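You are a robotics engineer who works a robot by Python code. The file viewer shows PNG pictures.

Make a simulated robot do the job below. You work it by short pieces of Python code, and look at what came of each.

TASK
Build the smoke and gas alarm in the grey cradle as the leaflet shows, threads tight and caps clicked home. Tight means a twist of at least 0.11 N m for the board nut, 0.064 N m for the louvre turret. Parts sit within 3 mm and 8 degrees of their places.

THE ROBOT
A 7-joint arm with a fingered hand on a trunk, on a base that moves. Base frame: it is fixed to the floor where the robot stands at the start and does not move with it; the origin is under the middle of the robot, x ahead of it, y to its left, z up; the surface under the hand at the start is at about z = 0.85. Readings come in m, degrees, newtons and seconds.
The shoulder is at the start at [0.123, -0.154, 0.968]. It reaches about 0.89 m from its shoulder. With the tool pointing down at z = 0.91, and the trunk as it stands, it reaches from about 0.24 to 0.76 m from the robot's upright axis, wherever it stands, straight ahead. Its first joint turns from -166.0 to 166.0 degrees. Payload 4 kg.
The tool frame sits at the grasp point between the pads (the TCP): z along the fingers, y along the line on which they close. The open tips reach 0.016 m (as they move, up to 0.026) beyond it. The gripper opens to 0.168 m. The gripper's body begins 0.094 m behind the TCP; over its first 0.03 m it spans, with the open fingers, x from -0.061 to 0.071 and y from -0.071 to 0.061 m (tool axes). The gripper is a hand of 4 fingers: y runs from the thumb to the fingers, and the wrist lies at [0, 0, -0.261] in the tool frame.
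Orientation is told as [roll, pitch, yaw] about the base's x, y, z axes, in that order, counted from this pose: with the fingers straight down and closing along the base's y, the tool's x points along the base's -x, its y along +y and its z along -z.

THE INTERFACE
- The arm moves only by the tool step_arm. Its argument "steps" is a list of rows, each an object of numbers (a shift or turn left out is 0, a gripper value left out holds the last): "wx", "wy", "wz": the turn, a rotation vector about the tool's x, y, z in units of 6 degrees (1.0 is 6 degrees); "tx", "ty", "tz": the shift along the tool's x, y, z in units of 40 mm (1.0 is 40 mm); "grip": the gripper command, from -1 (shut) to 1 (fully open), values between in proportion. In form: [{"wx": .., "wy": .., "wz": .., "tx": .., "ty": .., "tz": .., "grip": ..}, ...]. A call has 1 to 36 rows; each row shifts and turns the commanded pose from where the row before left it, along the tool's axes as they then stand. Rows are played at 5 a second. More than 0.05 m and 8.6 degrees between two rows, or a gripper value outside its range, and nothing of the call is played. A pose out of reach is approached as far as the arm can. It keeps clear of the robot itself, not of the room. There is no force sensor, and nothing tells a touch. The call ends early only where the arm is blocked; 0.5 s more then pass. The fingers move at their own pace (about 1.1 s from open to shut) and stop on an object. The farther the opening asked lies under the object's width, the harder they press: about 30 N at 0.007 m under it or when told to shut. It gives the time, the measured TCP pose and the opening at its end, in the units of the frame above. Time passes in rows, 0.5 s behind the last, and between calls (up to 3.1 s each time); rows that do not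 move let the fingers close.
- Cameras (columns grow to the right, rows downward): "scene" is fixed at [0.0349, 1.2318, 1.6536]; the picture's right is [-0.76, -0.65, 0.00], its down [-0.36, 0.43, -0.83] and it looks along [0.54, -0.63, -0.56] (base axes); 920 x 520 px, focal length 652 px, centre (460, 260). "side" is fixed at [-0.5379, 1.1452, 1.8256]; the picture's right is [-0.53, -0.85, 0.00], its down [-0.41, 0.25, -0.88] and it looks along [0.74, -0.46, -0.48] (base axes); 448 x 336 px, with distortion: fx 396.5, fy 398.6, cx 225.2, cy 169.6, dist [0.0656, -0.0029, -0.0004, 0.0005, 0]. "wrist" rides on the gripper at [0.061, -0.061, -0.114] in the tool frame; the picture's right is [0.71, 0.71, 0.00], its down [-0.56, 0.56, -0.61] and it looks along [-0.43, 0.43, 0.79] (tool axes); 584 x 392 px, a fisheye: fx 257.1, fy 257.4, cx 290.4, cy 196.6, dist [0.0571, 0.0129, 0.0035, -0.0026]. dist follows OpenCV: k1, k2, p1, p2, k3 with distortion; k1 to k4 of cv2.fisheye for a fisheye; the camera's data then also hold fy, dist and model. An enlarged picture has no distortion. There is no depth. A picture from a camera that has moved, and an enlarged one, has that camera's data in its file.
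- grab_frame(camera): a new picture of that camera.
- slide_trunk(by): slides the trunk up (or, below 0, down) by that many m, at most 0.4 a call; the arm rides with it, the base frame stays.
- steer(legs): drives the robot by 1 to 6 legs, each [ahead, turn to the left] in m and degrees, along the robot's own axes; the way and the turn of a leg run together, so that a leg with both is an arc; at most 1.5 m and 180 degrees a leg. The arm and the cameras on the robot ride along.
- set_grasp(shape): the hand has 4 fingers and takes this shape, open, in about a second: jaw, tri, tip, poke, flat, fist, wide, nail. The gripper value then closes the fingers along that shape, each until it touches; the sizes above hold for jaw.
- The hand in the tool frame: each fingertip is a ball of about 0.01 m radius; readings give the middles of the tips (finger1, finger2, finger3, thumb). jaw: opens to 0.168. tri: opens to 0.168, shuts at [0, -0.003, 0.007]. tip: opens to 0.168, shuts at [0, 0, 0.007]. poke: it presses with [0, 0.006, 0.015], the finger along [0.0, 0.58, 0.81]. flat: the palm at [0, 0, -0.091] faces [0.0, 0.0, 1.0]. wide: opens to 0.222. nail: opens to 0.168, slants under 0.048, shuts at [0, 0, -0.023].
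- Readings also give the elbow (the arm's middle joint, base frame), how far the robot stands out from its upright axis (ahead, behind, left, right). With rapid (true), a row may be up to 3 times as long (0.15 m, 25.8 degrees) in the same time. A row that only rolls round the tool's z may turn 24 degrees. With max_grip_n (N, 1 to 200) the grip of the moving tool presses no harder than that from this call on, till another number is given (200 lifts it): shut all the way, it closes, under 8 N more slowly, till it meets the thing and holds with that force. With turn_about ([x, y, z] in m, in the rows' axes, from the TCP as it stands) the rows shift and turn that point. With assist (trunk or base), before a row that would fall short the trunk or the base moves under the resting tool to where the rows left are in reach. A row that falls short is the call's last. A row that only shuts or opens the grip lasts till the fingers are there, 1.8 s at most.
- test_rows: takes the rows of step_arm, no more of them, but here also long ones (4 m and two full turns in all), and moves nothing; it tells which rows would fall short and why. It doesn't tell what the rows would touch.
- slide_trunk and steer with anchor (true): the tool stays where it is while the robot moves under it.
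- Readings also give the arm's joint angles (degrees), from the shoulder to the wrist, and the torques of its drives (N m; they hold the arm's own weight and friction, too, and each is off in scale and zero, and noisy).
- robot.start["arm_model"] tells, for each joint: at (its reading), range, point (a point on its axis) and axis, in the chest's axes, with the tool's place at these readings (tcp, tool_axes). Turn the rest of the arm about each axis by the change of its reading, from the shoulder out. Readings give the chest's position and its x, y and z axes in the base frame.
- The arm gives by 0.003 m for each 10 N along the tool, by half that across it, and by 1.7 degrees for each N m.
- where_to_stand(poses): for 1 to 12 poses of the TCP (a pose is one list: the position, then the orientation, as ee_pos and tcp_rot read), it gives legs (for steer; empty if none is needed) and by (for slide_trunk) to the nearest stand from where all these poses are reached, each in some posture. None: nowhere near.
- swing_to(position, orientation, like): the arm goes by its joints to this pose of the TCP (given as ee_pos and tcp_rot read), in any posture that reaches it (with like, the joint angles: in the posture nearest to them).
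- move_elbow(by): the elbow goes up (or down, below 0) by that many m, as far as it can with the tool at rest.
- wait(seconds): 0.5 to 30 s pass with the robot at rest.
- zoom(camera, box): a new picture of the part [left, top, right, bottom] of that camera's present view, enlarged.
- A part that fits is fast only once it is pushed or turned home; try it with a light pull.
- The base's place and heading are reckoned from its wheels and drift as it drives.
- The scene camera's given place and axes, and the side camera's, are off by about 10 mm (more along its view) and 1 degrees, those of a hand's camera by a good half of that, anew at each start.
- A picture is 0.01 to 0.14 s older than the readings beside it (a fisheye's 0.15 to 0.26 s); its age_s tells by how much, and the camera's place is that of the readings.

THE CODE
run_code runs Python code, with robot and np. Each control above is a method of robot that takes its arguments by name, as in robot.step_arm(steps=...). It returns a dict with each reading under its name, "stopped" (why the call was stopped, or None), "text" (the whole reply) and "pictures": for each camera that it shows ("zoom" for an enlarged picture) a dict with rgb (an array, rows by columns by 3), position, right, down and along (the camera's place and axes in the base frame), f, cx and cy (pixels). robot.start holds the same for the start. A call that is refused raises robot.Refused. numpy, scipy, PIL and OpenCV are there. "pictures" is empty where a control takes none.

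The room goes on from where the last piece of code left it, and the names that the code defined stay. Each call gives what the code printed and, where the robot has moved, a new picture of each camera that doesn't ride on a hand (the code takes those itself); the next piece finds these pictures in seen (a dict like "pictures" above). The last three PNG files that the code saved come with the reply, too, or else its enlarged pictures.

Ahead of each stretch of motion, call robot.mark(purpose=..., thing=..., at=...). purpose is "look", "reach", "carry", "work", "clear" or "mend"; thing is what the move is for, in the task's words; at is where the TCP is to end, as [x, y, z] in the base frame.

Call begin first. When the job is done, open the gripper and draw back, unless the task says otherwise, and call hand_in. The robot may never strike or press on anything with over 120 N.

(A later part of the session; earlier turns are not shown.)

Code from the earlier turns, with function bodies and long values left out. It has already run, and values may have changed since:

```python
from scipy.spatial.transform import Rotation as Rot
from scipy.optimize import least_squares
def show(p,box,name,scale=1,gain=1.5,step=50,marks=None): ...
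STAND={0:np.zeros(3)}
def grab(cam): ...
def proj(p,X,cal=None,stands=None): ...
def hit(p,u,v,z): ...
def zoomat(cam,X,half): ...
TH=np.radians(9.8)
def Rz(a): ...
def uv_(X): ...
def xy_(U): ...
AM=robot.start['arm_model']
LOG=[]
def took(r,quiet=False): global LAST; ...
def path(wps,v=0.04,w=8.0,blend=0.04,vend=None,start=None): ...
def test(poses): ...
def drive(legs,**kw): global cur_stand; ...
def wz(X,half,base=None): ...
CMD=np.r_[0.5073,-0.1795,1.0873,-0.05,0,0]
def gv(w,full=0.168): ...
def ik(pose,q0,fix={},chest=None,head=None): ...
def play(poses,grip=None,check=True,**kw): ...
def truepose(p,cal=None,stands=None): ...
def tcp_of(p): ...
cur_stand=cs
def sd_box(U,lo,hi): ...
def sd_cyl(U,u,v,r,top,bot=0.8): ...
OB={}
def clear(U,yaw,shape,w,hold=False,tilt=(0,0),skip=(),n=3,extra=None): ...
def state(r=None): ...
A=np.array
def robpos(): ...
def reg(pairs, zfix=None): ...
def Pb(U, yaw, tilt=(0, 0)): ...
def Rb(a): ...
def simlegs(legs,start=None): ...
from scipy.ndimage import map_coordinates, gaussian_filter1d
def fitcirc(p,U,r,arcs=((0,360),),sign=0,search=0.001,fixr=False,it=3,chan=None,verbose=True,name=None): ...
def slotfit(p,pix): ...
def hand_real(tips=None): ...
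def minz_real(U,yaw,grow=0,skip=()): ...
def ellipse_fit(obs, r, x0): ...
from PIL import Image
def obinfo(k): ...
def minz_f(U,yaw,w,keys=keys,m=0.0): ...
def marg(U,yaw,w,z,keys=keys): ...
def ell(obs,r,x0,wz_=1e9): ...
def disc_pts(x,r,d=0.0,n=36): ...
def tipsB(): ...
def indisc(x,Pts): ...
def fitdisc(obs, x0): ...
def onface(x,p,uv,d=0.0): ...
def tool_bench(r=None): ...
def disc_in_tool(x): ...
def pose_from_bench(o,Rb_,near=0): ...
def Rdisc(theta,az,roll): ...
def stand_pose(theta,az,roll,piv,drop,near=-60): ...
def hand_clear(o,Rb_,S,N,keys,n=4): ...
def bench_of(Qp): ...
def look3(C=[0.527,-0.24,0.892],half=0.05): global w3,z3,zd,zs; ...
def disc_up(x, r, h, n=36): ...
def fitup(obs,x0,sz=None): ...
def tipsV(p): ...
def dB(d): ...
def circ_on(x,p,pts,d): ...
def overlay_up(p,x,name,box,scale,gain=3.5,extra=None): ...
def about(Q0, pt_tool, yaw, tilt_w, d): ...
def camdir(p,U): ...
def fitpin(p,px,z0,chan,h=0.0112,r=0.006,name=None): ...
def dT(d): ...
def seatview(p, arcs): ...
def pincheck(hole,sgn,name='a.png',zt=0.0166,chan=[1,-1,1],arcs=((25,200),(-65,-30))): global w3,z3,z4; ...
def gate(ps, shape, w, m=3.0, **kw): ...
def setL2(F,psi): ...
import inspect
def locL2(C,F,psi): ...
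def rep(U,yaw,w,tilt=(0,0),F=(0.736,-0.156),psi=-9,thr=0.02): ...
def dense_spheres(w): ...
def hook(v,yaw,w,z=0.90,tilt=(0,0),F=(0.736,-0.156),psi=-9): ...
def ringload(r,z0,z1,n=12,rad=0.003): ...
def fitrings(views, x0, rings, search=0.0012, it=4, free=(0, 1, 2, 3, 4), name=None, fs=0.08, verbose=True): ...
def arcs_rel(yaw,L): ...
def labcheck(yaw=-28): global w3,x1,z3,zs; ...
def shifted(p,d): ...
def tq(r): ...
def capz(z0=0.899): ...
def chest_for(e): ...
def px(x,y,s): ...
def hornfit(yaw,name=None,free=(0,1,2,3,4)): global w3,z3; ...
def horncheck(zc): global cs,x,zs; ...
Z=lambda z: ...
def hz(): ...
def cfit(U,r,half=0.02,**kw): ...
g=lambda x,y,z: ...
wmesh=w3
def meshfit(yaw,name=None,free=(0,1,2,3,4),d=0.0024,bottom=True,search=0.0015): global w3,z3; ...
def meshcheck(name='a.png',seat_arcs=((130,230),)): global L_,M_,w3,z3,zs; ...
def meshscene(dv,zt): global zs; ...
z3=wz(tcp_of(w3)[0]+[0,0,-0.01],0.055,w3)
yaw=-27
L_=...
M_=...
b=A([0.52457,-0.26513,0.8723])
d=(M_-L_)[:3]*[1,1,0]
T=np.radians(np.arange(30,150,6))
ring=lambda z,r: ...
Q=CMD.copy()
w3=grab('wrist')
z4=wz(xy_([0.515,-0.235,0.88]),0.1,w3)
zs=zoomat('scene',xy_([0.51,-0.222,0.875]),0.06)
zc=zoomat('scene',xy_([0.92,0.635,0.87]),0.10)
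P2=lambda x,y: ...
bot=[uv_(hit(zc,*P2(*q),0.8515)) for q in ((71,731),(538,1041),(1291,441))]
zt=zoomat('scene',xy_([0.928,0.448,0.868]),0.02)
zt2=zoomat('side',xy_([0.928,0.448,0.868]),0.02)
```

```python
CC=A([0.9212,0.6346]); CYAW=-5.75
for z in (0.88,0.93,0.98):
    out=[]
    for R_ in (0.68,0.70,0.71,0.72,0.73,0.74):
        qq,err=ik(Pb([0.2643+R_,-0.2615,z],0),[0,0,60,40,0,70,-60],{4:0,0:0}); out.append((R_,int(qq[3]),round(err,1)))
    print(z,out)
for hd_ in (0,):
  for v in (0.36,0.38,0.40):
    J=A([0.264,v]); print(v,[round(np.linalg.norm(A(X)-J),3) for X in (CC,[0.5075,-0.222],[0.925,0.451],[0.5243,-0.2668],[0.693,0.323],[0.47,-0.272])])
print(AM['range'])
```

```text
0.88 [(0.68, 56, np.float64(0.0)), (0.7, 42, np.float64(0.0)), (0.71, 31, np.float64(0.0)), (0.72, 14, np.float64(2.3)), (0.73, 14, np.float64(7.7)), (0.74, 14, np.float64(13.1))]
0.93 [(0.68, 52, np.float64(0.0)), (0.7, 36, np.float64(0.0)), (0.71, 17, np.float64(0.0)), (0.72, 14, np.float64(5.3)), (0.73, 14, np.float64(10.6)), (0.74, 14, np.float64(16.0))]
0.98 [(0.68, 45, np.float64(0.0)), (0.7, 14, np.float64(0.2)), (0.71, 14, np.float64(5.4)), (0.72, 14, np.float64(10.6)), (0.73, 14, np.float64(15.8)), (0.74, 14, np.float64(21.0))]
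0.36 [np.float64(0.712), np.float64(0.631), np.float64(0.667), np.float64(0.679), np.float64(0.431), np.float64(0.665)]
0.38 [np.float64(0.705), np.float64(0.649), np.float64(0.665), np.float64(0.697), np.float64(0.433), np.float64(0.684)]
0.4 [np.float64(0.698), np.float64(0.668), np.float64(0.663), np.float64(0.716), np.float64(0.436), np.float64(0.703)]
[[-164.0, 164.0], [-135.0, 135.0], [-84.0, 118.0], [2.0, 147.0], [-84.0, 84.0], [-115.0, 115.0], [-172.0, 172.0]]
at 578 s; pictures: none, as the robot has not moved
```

```python
def setcover(C,psi,top,name='cover'):
    c_,s_=np.cos(np.radians(psi)),np.sin(np.radians(psi)); C=A(C,float)
    def f(U):
        d=U[...,:2]-C; L=np.stack([d[...,0]*c_+d[...,1]*s_,-d[...,0]*s_+d[...,1]*c_,U[...,2]],-1); return sd_box(L,[-0.0633,-0.0932,0.8],[0.0633,0.0932,top])
    OB[name]=f
setcover(CC,CYAW,0.8813)
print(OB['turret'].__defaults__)
for w_ in (0.136,0.142): print(w_,clear([CC[0]-0.001,CC[1],0.879],-86,'tip',w_,n=5))
print('hold',clear([CC[0],CC[1],0.879],-86,'tip',0.123,hold=True,skip=('cover',),n=3))
for legs in ([[-0.16,-98]],[[-0.16,-98],[-0.66,16]],[[-0.16,-98],[-0.655,14],[0.135,84]],[[-0.155,-93],[-0.645,4],[0.14,89]]): e=simlegs(legs)
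```

```text
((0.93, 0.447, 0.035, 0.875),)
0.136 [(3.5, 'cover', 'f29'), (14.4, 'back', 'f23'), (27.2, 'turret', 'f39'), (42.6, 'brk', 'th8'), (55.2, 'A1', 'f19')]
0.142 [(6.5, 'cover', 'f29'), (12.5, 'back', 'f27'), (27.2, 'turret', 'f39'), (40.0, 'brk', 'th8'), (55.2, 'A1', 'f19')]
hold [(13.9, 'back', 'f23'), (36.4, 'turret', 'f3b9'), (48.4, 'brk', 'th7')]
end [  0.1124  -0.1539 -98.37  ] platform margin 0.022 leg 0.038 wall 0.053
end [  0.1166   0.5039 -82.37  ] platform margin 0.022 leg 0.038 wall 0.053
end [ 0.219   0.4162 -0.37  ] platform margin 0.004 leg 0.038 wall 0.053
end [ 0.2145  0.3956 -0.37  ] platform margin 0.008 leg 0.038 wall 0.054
at 578 s; pictures: none, as the robot has not moved
```

```python
for legs in ([[-0.16,-98],[-0.66,12],[0.135,86]],[[-0.16,-96],[-0.66,10],[0.13,86]],[[-0.16,-96],[-0.66,11],[0.13,85]]): e=simlegs(legs)
```

```text
end [ 0.2288  0.42   -0.37  ] platform margin -0.006 leg 0.038 wall 0.053
end [ 0.2116  0.4228 -0.37  ] platform margin 0.011 leg 0.038 wall 0.054
end [ 0.2068  0.4233 -0.37  ] platform margin 0.016 leg 0.038 wall 0.054
at 578 s; pictures: none, as the robot has not moved
```

```python
legs=[[-0.16,-96],[-0.652,11],[0.12,85]]; e=simlegs(legs)
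robot.mark(purpose='reach',thing='cover',at=xy_([CC[0],CC[1],0.879]).tolist())
r=drive(legs); print(r['text'][-200:]); print(robpos(),bench_of(CMD)[0],CMD)
w3=grab('wrist'); show(w3,[0,0,584,392],'c.png',scale=2.4,gain=1.3)
```

```text
end [ 0.2     0.4216 -0.37  ] platform margin 0.022 leg 0.038 wall 0.054
t 589.5 stopped None ee [0.4675, 0.4839, 0.9545] [-0.2, 0.0, -30.0] w 0.0599 
 q [69.9, -107.0, -5.4, 134.3, 0.1, 51.3, -16.7] tau [0.59, -0.22, -6.11, -4.86, -0.07, -0.09, -0.04] chest [0.1481, 0.4508, 1.103]
[0.1479, 0.4504, 6.3] [0.396, 0.255, 0.267, 0.267]
]
robot x, y, heading: [0.1479, 0.4504, 6.3]
stands out: [0.396, 0.255, 0.267, 0.267]
chest position: [0.1481, 0.4508, 1.103]
chest axes: [[0.994, 0.1093, 0.0], [-0.1093, 0.994, 0.0], [0.0, 0.0, 1.0]]
(array([0.1991, 0.4172]), np.float64(-0.27)) [0.52047847 0.41394699 0.9545    ] [  0.4675       0.4839       0.9545     -30.          -0.17320508
   0.1       ]
at 589 s; pictures: scene, side, c.png
```

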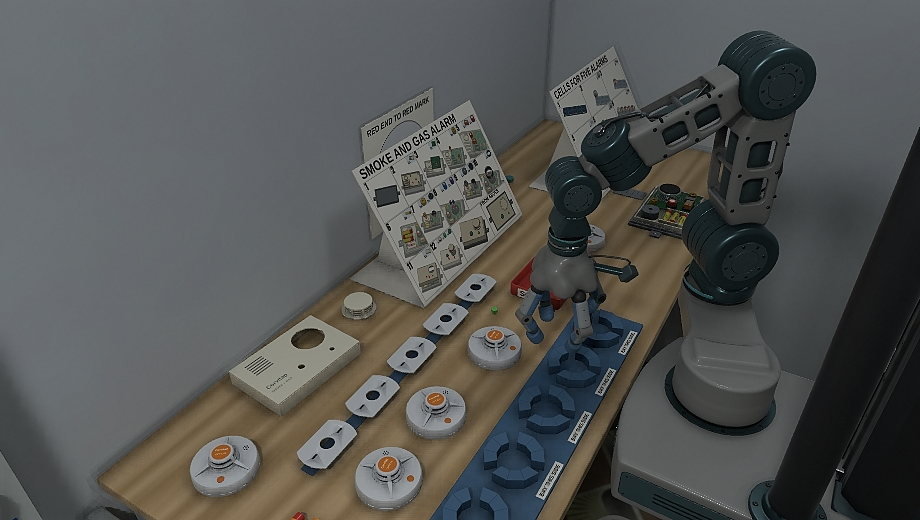

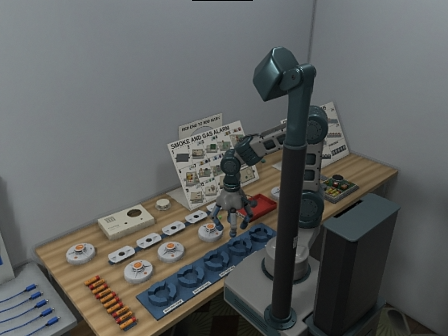

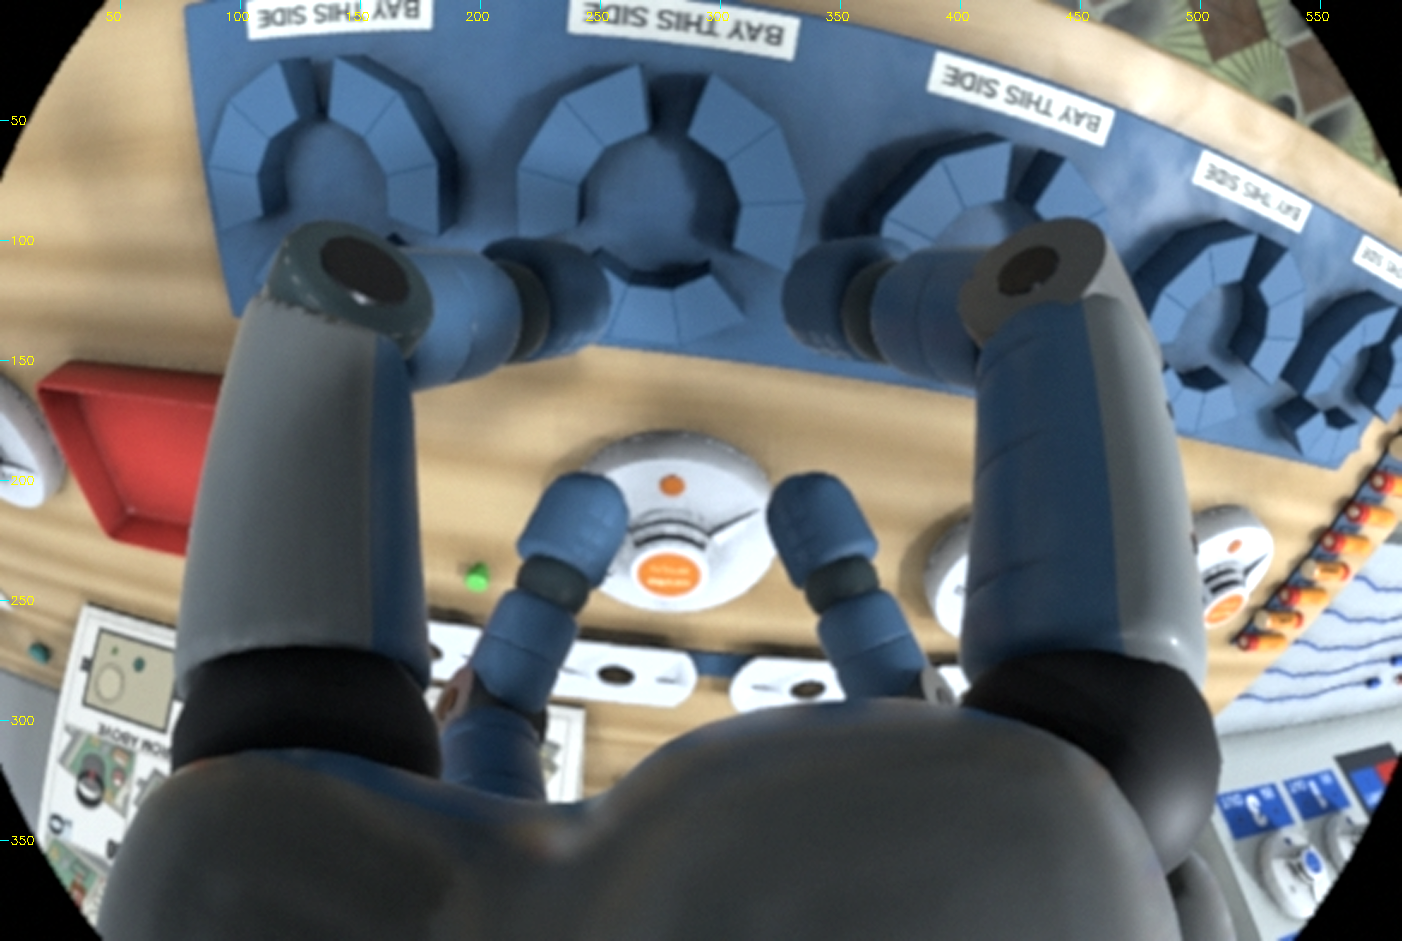

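```python
zg=wz(xy_([0.693,0.323,0.862]),0.02,w3); zgs=zoomat('scene',xy_([0.693,0.323,0.86]),0.02); zgd=zoomat('side',xy_([0.693,0.323,0.86]),0.02)
a=show(zg,[0,0,584,584],None,scale=1.2,gain=1.3); b=show(zgs,[420,215,500,305],None,scale=7.8,gain=1.8,step=10)
H=min(a.shape[0],b.shape[0]); Image.fromarray(np.hstack([a[:H],b[:H]])).save('a.png')
zb=wz(xy_([0.758,0.46,0.866]),0.09,w3); show(zb,[0,0,2000,2000],'b.png',scale=1.8,gain=1.0)
zj=zoomat('scene',xy_([0.47,0.36,0.86]),0.08); show(zj,[0,0,920,520],'c.png',scale=1.5,gain=1.8)
```

```text
at 589 s; pictures: a.png, b.png, c.png
```

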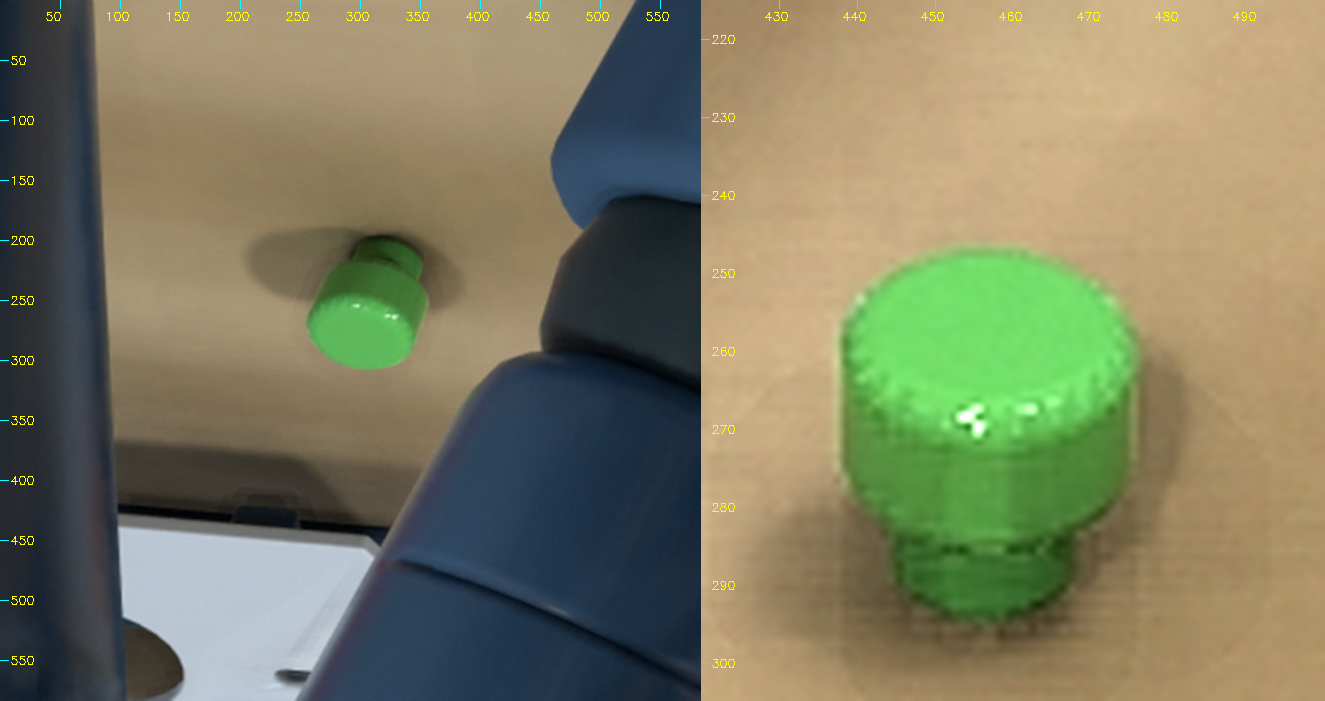

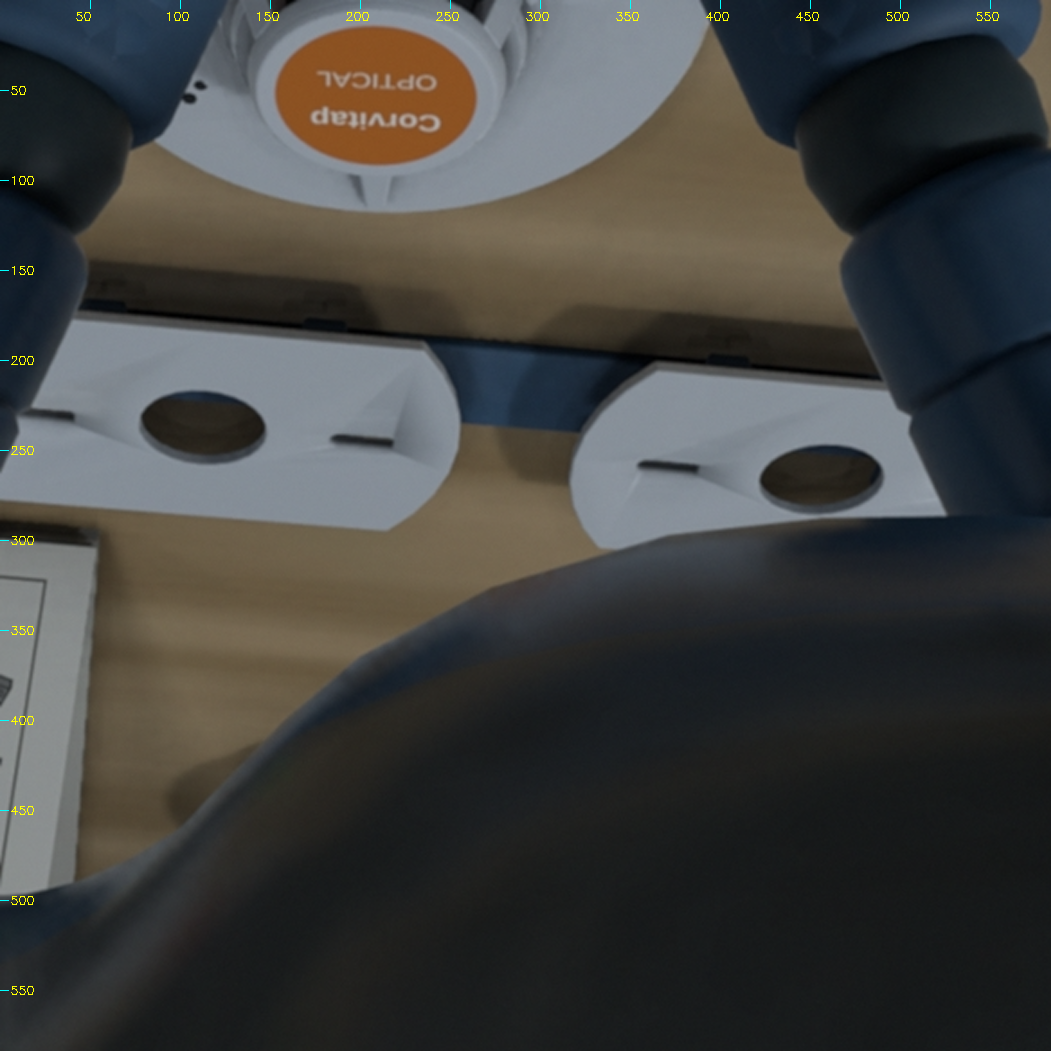

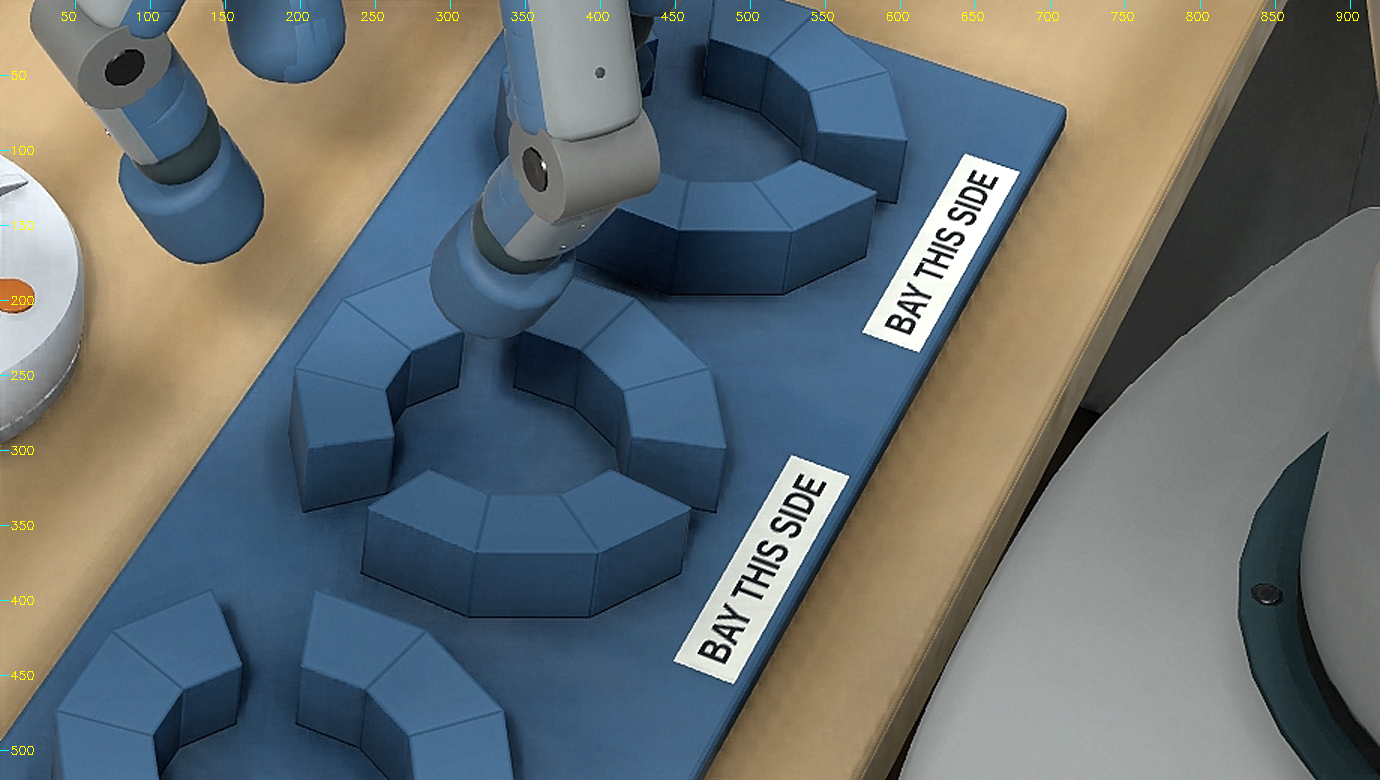

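```python
pairs=[(xy_([0.758,0.4020,0.866]),zb,px(203,427,1.8)),(xy_([0.758,0.5168,0.866]),zb,px(821,479,1.8)),
 [(zgs,A([457,259.])),(zg,px(361,331,1.2))],
 [(zj,px(674,661,1.5)),(w3,px(794,60,2.4))],[(zj,px(791,456,1.5)),(w3,px(568,33,2.4))],[(zj,px(863,332,1.5)),(w3,px(431,29,2.4))],[(zj,px(964,154,1.5)),(w3,px(248,40,2.4))]]
reg(pairs)
ps=path([Pb([0.72,0.55,0.965],-60),Pb([0.885,0.628,0.945],-86),Pb([0.916,0.634,0.915],-86)],v=0.036,w=7,blend=0.08)
print(len(ps)); gate(ps,'tip',0.142,m=8,n=5); t=test(ps+[Pb([CC[0]-0.001,CC[1],0.9],-86),Pb([CC[0]-0.001,CC[1],0.879],-86)])
```

```text
stand [ 3.7 -6.9] 2.87 res [ 0.   0.2 -0.1  0.2  0.3  0.   0.   0.2  0.1  0.   0.   0.1 -0.2  0.
 -0.1 -0.1 -0.1  0.  -0.  -0.   0.4 -0.2 -0.3 -0.5]
[array([0.6941, 0.3246, 0.8619]), array([0.4448, 0.4362, 0.8586]), array([0.4453, 0.3655, 0.8576]), array([0.4453, 0.3205, 0.858 ]), array([0.4457, 0.2498, 0.8571])]
(array([0.2036, 0.4218]), np.float64(-0.63))
15
clearance [(16.7, 'back', 'f27', 59), (19.6, 'cover', 'f29', 59), (52.8, 'turret', 'f39', 59), (53.4, 'brk', 'th9', 57), (61.2, 'ring1', 'th9', 0)]
every row is in reach
fingertips at the last pose, as now bent (base frame): [[0.833, 0.786, 0.873], [0.873, 0.748, 0.873], [0.835, 0.709, 0.873], [0.795, 0.747, 0.872]]
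at 589 s; pictures: scene, side
```

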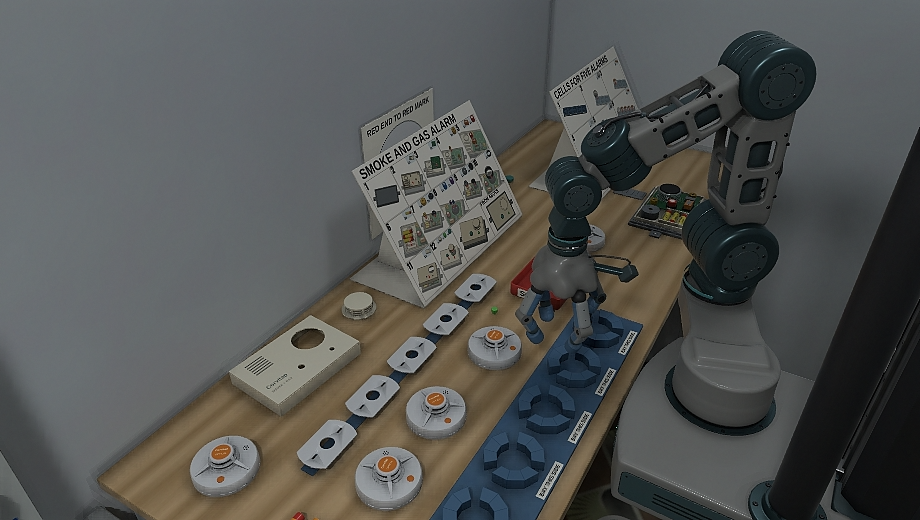

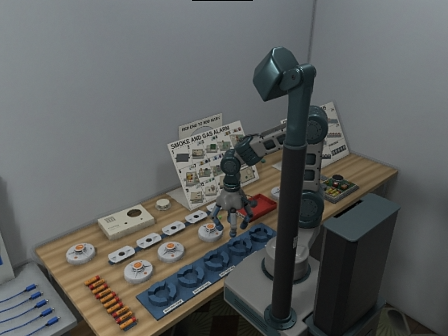

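```python
print(clear(bench_of(CMD)[0],CMD[3]+np.degrees(STAND[cur_stand][2]),'tip',0.168))
took(robot.set_grasp(shape='tip'),True)
r=play(ps,grip=gv(0.142)); state()
w3=grab('wrist'); show(w3,[0,0,584,392],'c.png',scale=2.4,gain=1.1)
zs=zoomat('scene',xy_([0.93,0.635,0.92]),0.12); show(zs,[100,0,820,520],'b.png',scale=1.9,gain=1.5)
```

```text
[(60.9, 'ring1', 'th9'), (63.8, 'ring0', 'th9'), (71.6, 'ring2', 'f29')]
t 593.8 stopped None ee [0.8299, 0.748, 0.9152] [-0.1, 0.0, -88.8] w 0.142 
 q [3.8, -29.4, 62.4, 38.4, -0.7, 79.3, 31.2] tau [0.55, -0.57, -18.44, -6.02, 0.0, -0.04, 0.0] chest [0.1499, 0.4512, 1.1044]
 meas-cmd mm [0.4 1.  0.2] deg [ 0.07 -0.    0.1 ]
tips [[123.7, 0.0, -12.6], [0.6, 79.9, 6.9], [-124.1, -0.1, -12.0], [0.5, -80.0, 7.2]]
at 594 s; pictures: scene, side, c.png, b.png
```

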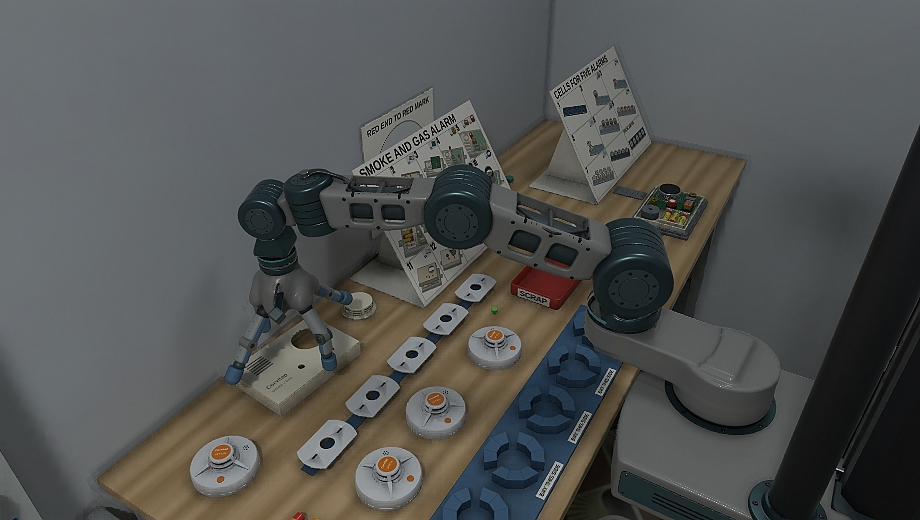

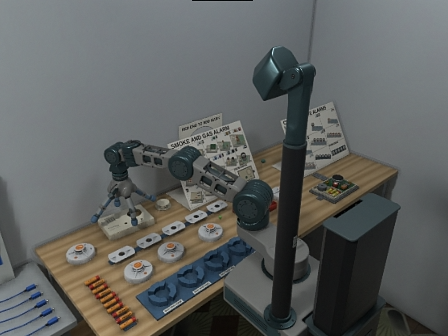

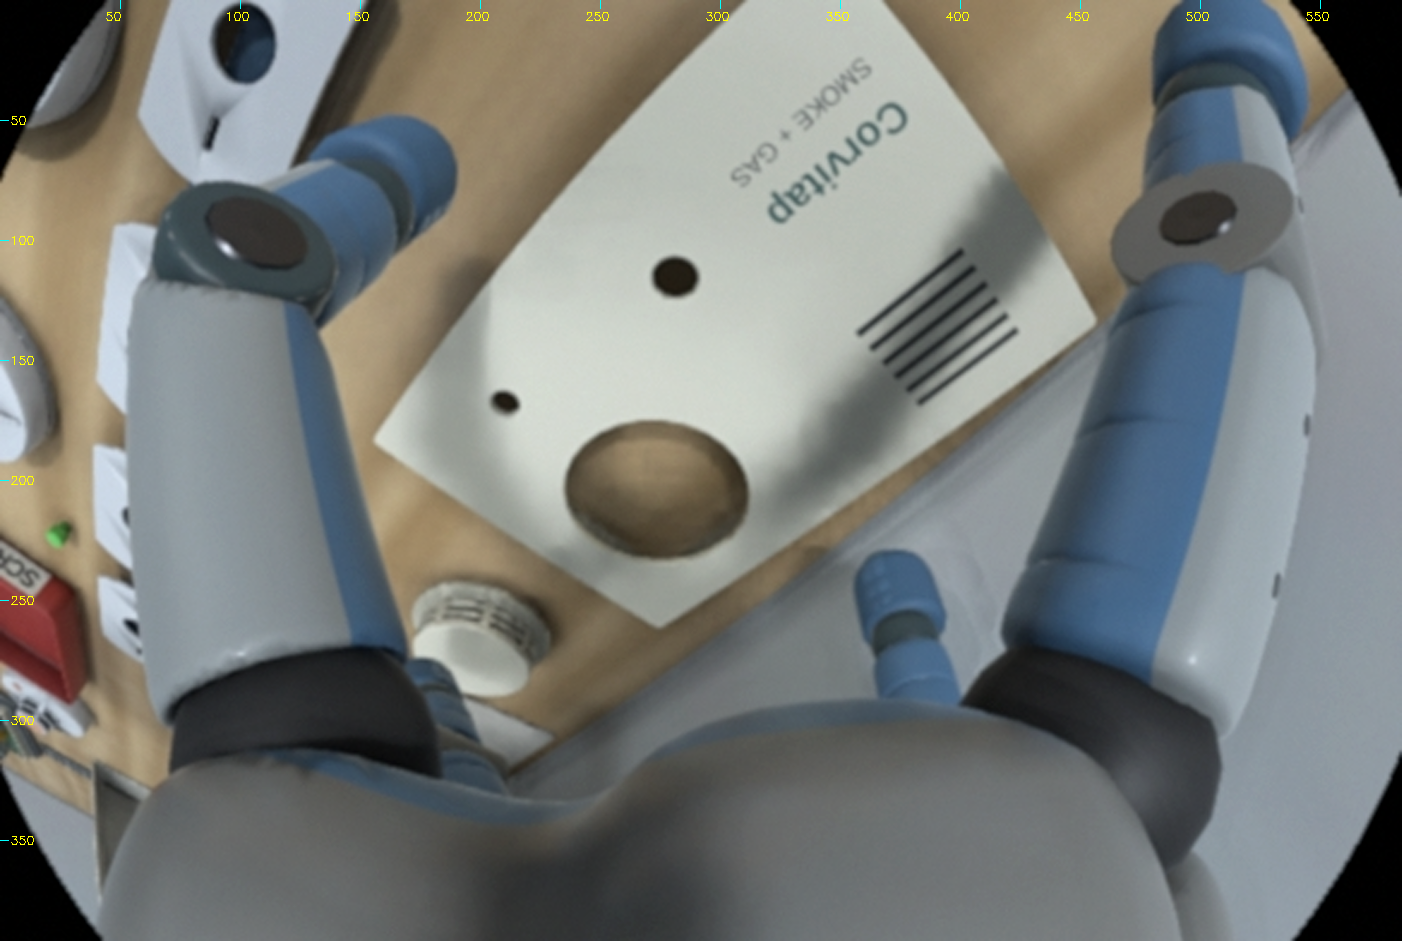

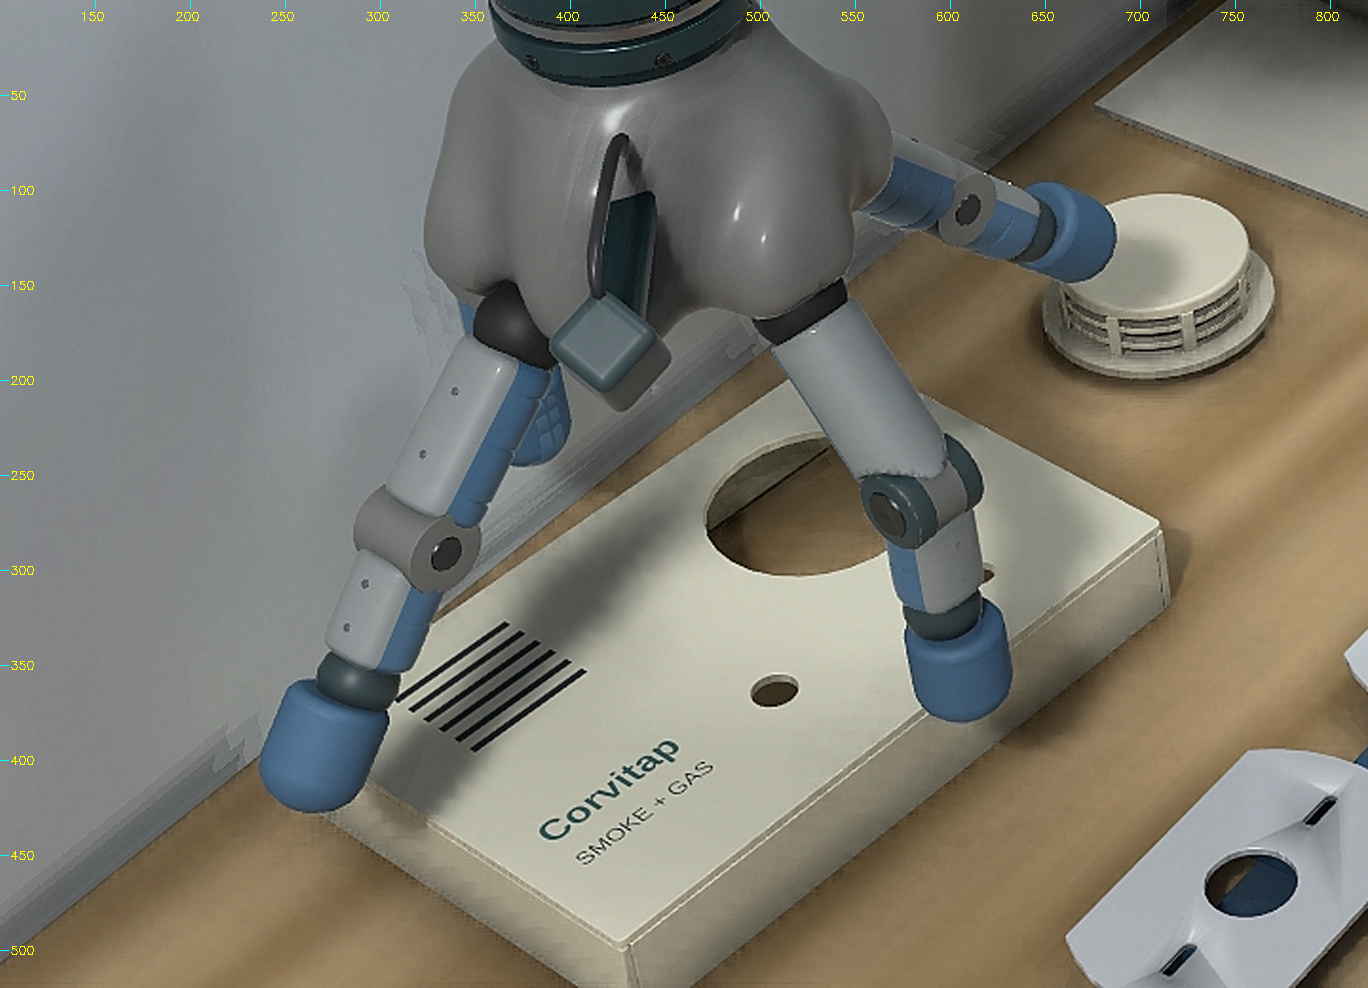

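```python
def poseR(x): return Rot.from_euler('ZYX',[x[3],x[4],x[5]],degrees=True).as_matrix()
def seg(a,b,n=20,inward=None):
    a=A(a,float);b=A(b,float); P_=a+(b-a)*np.linspace(0,1,n)[:,None]; t=(b-a)/np.linalg.norm(b-a); return P_,np.tile(t,(n,1))
def arc(c,r,a0,a1,n=24):
    T=np.radians(np.linspace(a0,a1,n)); return A(c,float)+r*np.c_[np.cos(T),np.sin(T),0*T],np.c_[-np.sin(T),np.cos(T),0*T]
def fitmodel(items,x0,free=(0,1,2,3,4,5),search=0.0015,it=4,fs=0.1,name=None,verbose=True,gain=1.5):
    # items: (view,(points,tangents),sign[,chan]); sign: brightness change going to the right of the tangent (outward for ccw), seen from above
    x=A(x0,float); W=lambda x,P_:(x[:3]+P_@poseR(x).T)@Rz(TH).T
    for k in range(it):
        obs=[]
        for p,(P_,T_),sign,*ch in items:
            g=p['rgb'].astype(float); g=np.log(g.mean(2)+12) if not ch else g@A(ch[0],float); H,Wd=g.shape
            q0=proj(p,W(x,P_)); q1=proj(p,W(x,P_+T_*1e-4)); t=q1-q0; t/=np.linalg.norm(t,axis=1)[:,None]; nn=np.c_[-t[:,1],t[:,0]]
            sc=np.linalg.norm(W(x,P_)-truepose(p)[0],axis=1)/p['f']*1000; s=np.linspace(-1,1,61)[None,:]*(search*1000/sc)[:,None]*(1 if k==0 else 0.55)
            q=q0[:,None,:]+s[...,None]*nn[:,None,:]; I=map_coordinates(g,[q[...,1],q[...,0]],order=1,mode='nearest')
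            Gd=gaussian_filter1d(I,2,axis=1,order=1); Gd=np.abs(Gd) if sign==0 else Gd*sign; j=Gd[:,3:-3].argmax(1)+3; E=q[np.arange(len(P_)),j]
            ok=(q0[:,0]>4)&(q0[:,0]<Wd-5)&(q0[:,1]>4)&(q0[:,1]<H-5)
            if ok.any(): obs.append((p,P_[ok],E[ok],nn[ok],sc[ok]))
        def f(y,split=False):
            xx=x.copy(); xx[list(free)]=y; L=[((proj(p,W(xx,P_))-E)*nn).sum(1)*sc for p,P_,E,nn,sc in obs]
            return L if split else np.concatenate(L)
        so=least_squares(f,x[list(free)],loss='cauchy',f_scale=fs,x_scale=A([1e-3,1e-3,1e-3,1,1,1])[list(free)]); x[list(free)]=so.x
    if verbose: print('pose',x[:3].round(5),x[3:].round(2),'med',np.median(np.abs(so.fun)).round(3),'per edge',[round(float(np.median(a)),2) for a in f(so.x,True)])
    if name:
        ims=[];seenv=[]
        for p,*_ in obs:
            if any(p is s_ for s_ in seenv): continue
            seenv.append(p); M=np.vstack([proj(p,W(x,P_[::2])) for pp,P_,*_ in obs if pp is p]); im=show(p,[0,0,2000,2000],None,scale=640/p['rgb'].shape[1],gain=gain,marks=M,step=0); ims.append(im)
        H=max(i.shape[0] for i in ims); ims=[np.pad(i[:,:640],((0,H-i.shape[0]),(0,640-min(640,i.shape[1])),(0,0))) for i in ims]
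        if len(ims)%2: ims.append(0*ims[0])
        Image.fromarray(np.vstack([np.hstack(ims[i:i+2]) for i in range(0,len(ims),2)])).save(name)
    return x
HU,HV=0.0633,0.0932
def coverviews(x):
    R_=poseR(x); return [wz(xy_(x[:3]+R_@A(c)),h,w3) for c,h in (([-0.04,-0.06,0],0.045),([0.03,-0.06,0],0.05),([0.04,0.06,0],0.05),([-0.04,0.04,0],0.045))]
xc=A([CC[0],CC[1],0.8813,CYAW,0,0]); V=coverviews(xc)
def coveritems(V,holes=True):
    I=[(V[0],seg([-HU,-0.025,0],[-HU,-0.089,0]),-1,(0,0,1)),(V[0],seg([-0.059,-HV,0],[-0.01,-HV,0]),-1,(0,0,1)),(V[1],seg([0,-HV,0],[0.059,-HV,0]),-1,(0,0,1)),(V[1],seg([HU,-0.089,0],[HU,-0.03,0]),-1,(0,0,1)),
       (V[2],seg([HU,0.03,0],[HU,0.089,0]),-1,(0,0,1)),(V[2],seg([0.059,HV,0],[0.005,HV,0]),-1,(0,0,1)),(V[3],seg([-HU,0.07,0],[-HU,0.015,0]),-1,(0,0,1))]
    return I
xc=fitmodel(coveritems(V),xc,free=(0,1,3),search=0.004,name='a.png',gain=1.0)
xc6=fitmodel(coveritems(V),xc,search=0.0015)
for v_,c,r_,ar in ((V[1],[0.0183,-0.0447,0],0.03,((30,220),)),(V[3],[-0.0277,0.0123,0],0.006,((0,360),)),(V[0],[-0.0377,-0.0498,0],0.0045,((30,220),))):
    U,rr=fitcirc(v_,xc[:3]+poseR(xc)@A(c),r_,arcs=ar,sign=1,search=0.0015); print('   local',((U-xc[:3])@poseR(xc)*1000).round(2))
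print(uv_(tcp_of(w3)[0]),bench_of(CMD)[0]); Rt_=Rz(-TH)@tcp_of(w3)[1]; print('tool y dir',np.degrees(np.arctan2(Rt_[1,1],Rt_[0,1])))
```

```text
pose [0.92096 0.63447 0.8813 ] [-5.76  0.    0.  ] med 0.438 per edge [-0.66, -1.4, -0.91, 0.0, 0.01, -0.0, -0.41]
pose [0.9204  0.634   0.88237] [-5.49  0.41  0.35] med 0.076 per edge [-0.0, -0.01, -0.02, 0.0, -0.0, 0.0, 0.06]
c [0.93505 0.59107 0.8813 ] D mm 57.91 med res 0.062 inl 0.8
   local [ 18.38 -41.77   0.  ]
c [0.89585 0.65112 0.8813 ] D mm 10.93 med res 0.068 inl 0.81
   local [-26.65  14.05   0.  ]
c [0.8767  0.58995 0.8813 ] D mm 6.54 med res 0.275 inl 0.33
   local [-39.56 -48.74   0.  ]
[0.91556893 0.63528001 0.91383965] [0.916 0.634 0.915]
tool y dir -5.76862415782602
at 594 s; pictures: a.png
```

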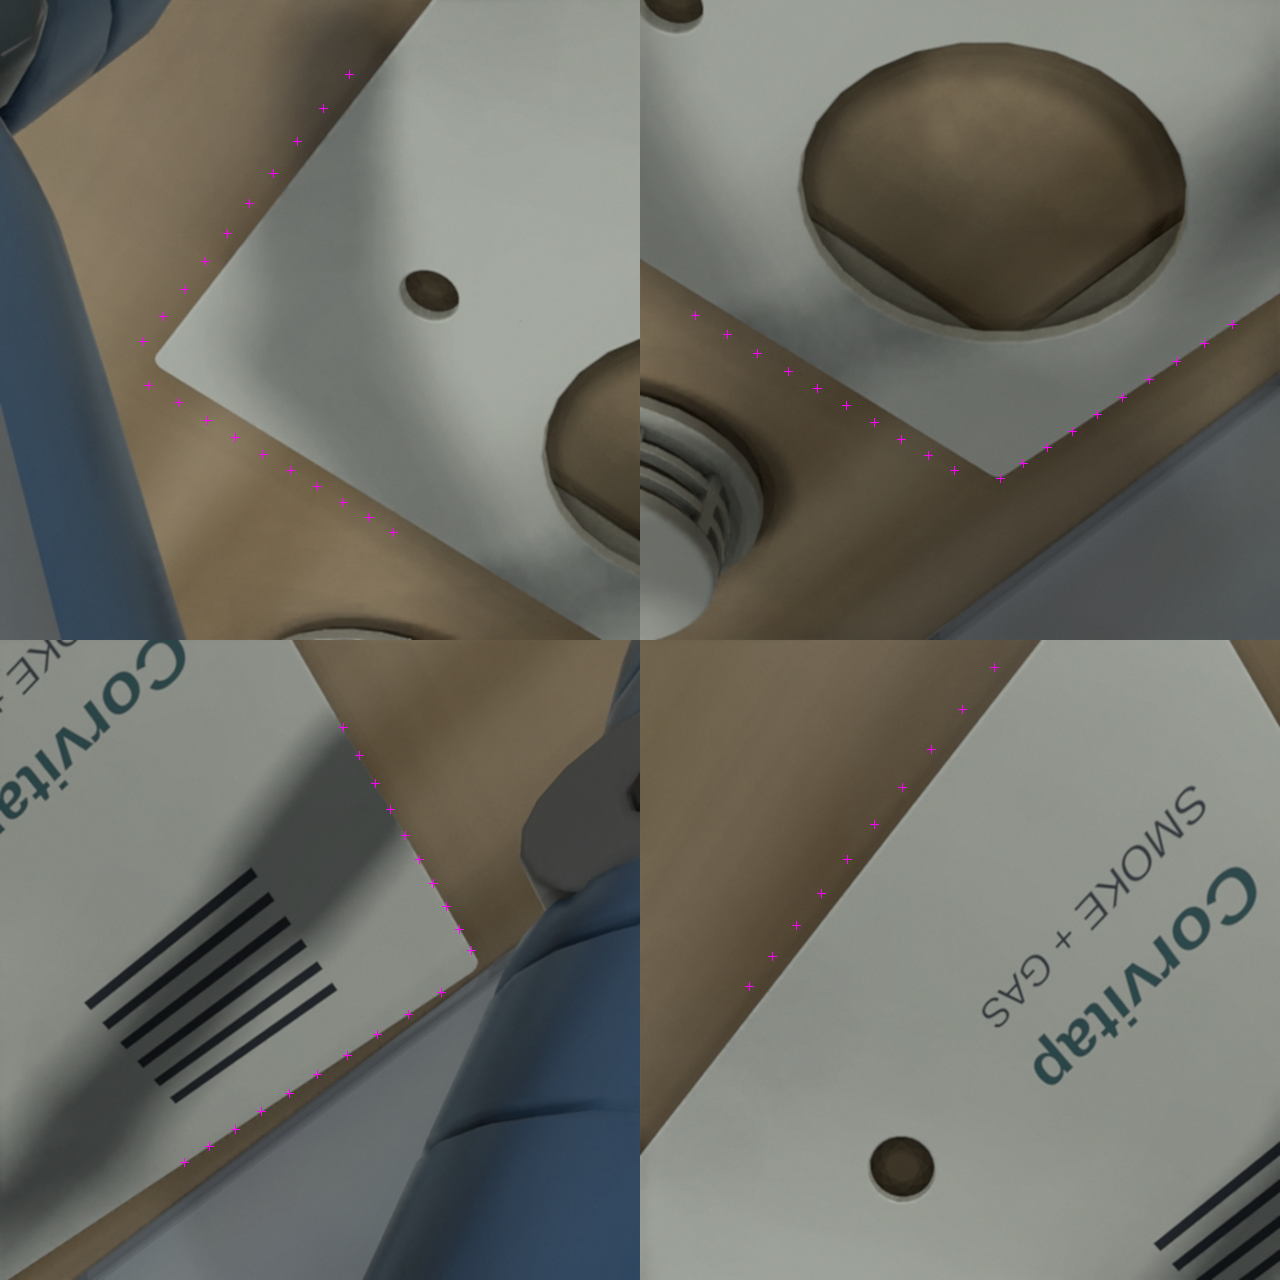

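```python
xc=fitmodel(coveritems(V),[0.9245,0.6345,0.877,CYAW,0,0],free=(0,1,2,3),search=0.004,name='a.png',gain=1.0,it=6)
xc6=fitmodel(coveritems(V),xc,search=0.0015)
for v_,c,r_,ar in ((V[1],[0.0183,-0.0447,0],0.03,((30,220),)),(V[3],[-0.0277,0.0123,0],0.006,((30,220),)),(V[0],[-0.0377,-0.0498,0],0.0045,((30,220),))):
    U,rr=fitcirc(v_,xc[:3]+poseR(xc)@A(c),r_,arcs=ar,sign=1,search=0.002); print('   local',((U-xc[:3])@poseR(xc)*1000).round(2))
I=[(zc,seg([-0.059,-HV,0],[0.059,-HV,0]),-1,(0,0,1)),(zc,seg([HU,-0.089,0],[HU,0.05,0]),-1,(0,0,1)),(zc,seg([0.059,HV,-0.0298],[-0.059,HV,-0.0298]),0),(zc,seg([-HU,0.089,-0.0298],[-HU,-0.089,-0.0298]),0),(zc,seg([0.059,HV,0],[-0.059,HV,0]),0),(zc,seg([-HU,0.089,0],[-HU,-0.089,0]),0)]
xs=fitmodel(I,[CC[0],CC[1],0.8813,CYAW,0,0],free=(0,1,3),search=0.002,name='b.png',gain=1.2)
```

```text
pose [0.92342 0.63502 0.87827] [-5.69  0.    0.  ] med 0.077 per edge [-0.01, 0.61, 0.17, -0.05, -0.2, 0.08, -0.08]
pose [0.92337 0.63494 0.87793] [-5.69 -0.49  0.12] med 0.027 per edge [0.0, -0.0, 0.0, -0.0, 0.0, -0.0, -0.0]
c [0.93645 0.5889  0.87827] D mm 59.14 med res 0.067 inl 0.83
   local [ 17.54 -44.6    0.  ]
c [0.89663 0.64989 0.87827] D mm 11.73 med res 0.034 inl 0.98
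   local [-28.13  12.14   0.  ]
c [0.88063 0.58967 0.87827] D mm 8.82 med res 0.041 inl 0.78
   local [-38.08 -49.37   0.  ]
pose [0.92142 0.63495 0.8813 ] [-5.73  0.    0.  ] med 0.144 per edge [-0.04, 0.0, 0.0, 0.27, -0.26, -0.3]
at 594 s; pictures: a.png, b.png
```

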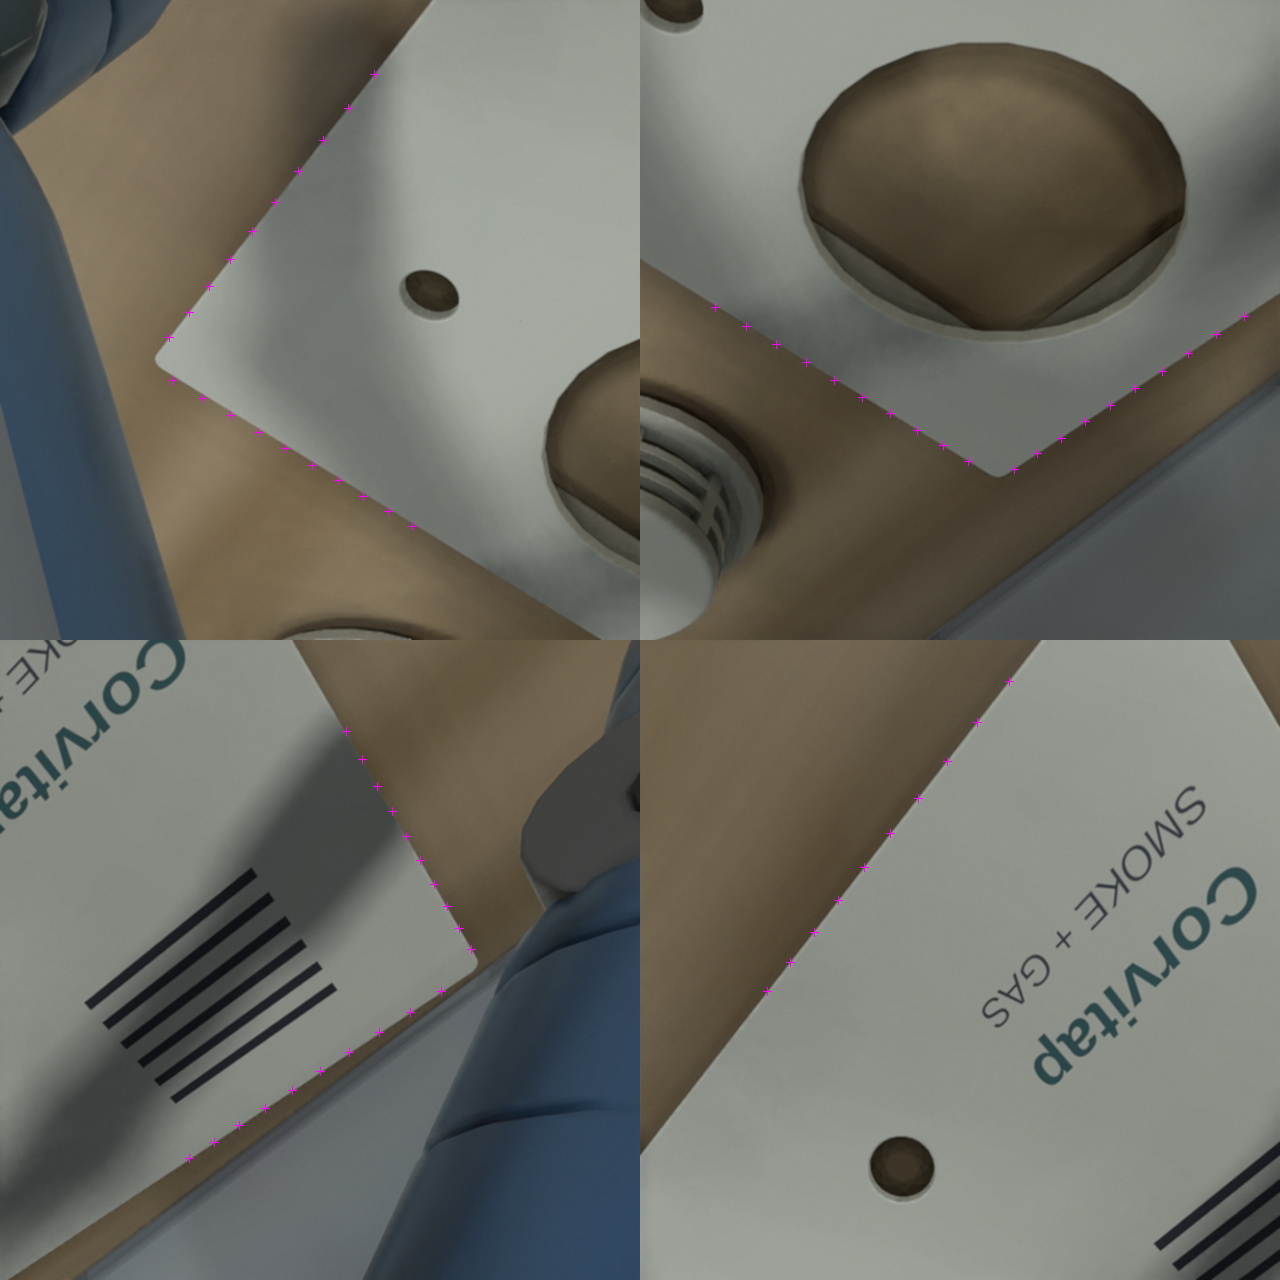

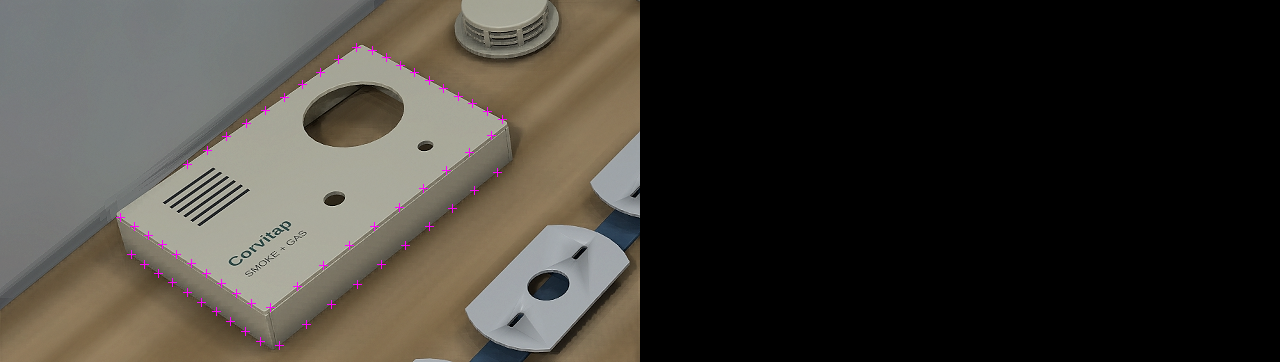

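```python
setcover([0.9234,0.6337],-5.7,0.880)
G=A([0.9228,0.6338,0.875])
ps=path([Pb([G[0],G[1],0.903],-86),Pb(G,-86)],v=0.011,w=5,blend=0.008)
gate(ps,'tip',0.141,m=3,n=4)
r=play(ps,grip=gv(0.141)); state()
w3=grab('wrist'); show(w3,[0,0,584,392],'c.png',scale=2.4,gain=1.1)
zs=zoomat('scene',xy_([0.93,0.635,0.90]),0.12); show(zs,[100,0,820,520],'b.png',scale=1.9,gain=1.5)
```

```text
clearance [(6.4, 'cover', 'f29', 14), (10.3, 'back', 'f27', 11), (24.1, 'turret', 'f39', 23), (42.1, 'brk', 'th7', 23)]
t 596.0 stopped None ee [0.8372, 0.7468, 0.8756] [0.0, 0.0, -88.8] w 0.142 
 q [4.0, -29.3, 67.1, 37.0, -0.2, 75.8, 30.4] tau [0.58, -0.5, -18.94, -5.98, -0.01, -0.07, 0.02] chest [0.1474, 0.4503, 1.1025]
 meas-cmd mm [ 1.  -0.8  0.6] deg [0.07 0.   0.  ]
tips [[123.7, 0.0, -12.6], [0.6, 79.9, 6.9], [-124.1, -0.1, -12.0], [0.5, -80.0, 7.2]]
at 596 s; pictures: scene, side, c.png, b.png
```

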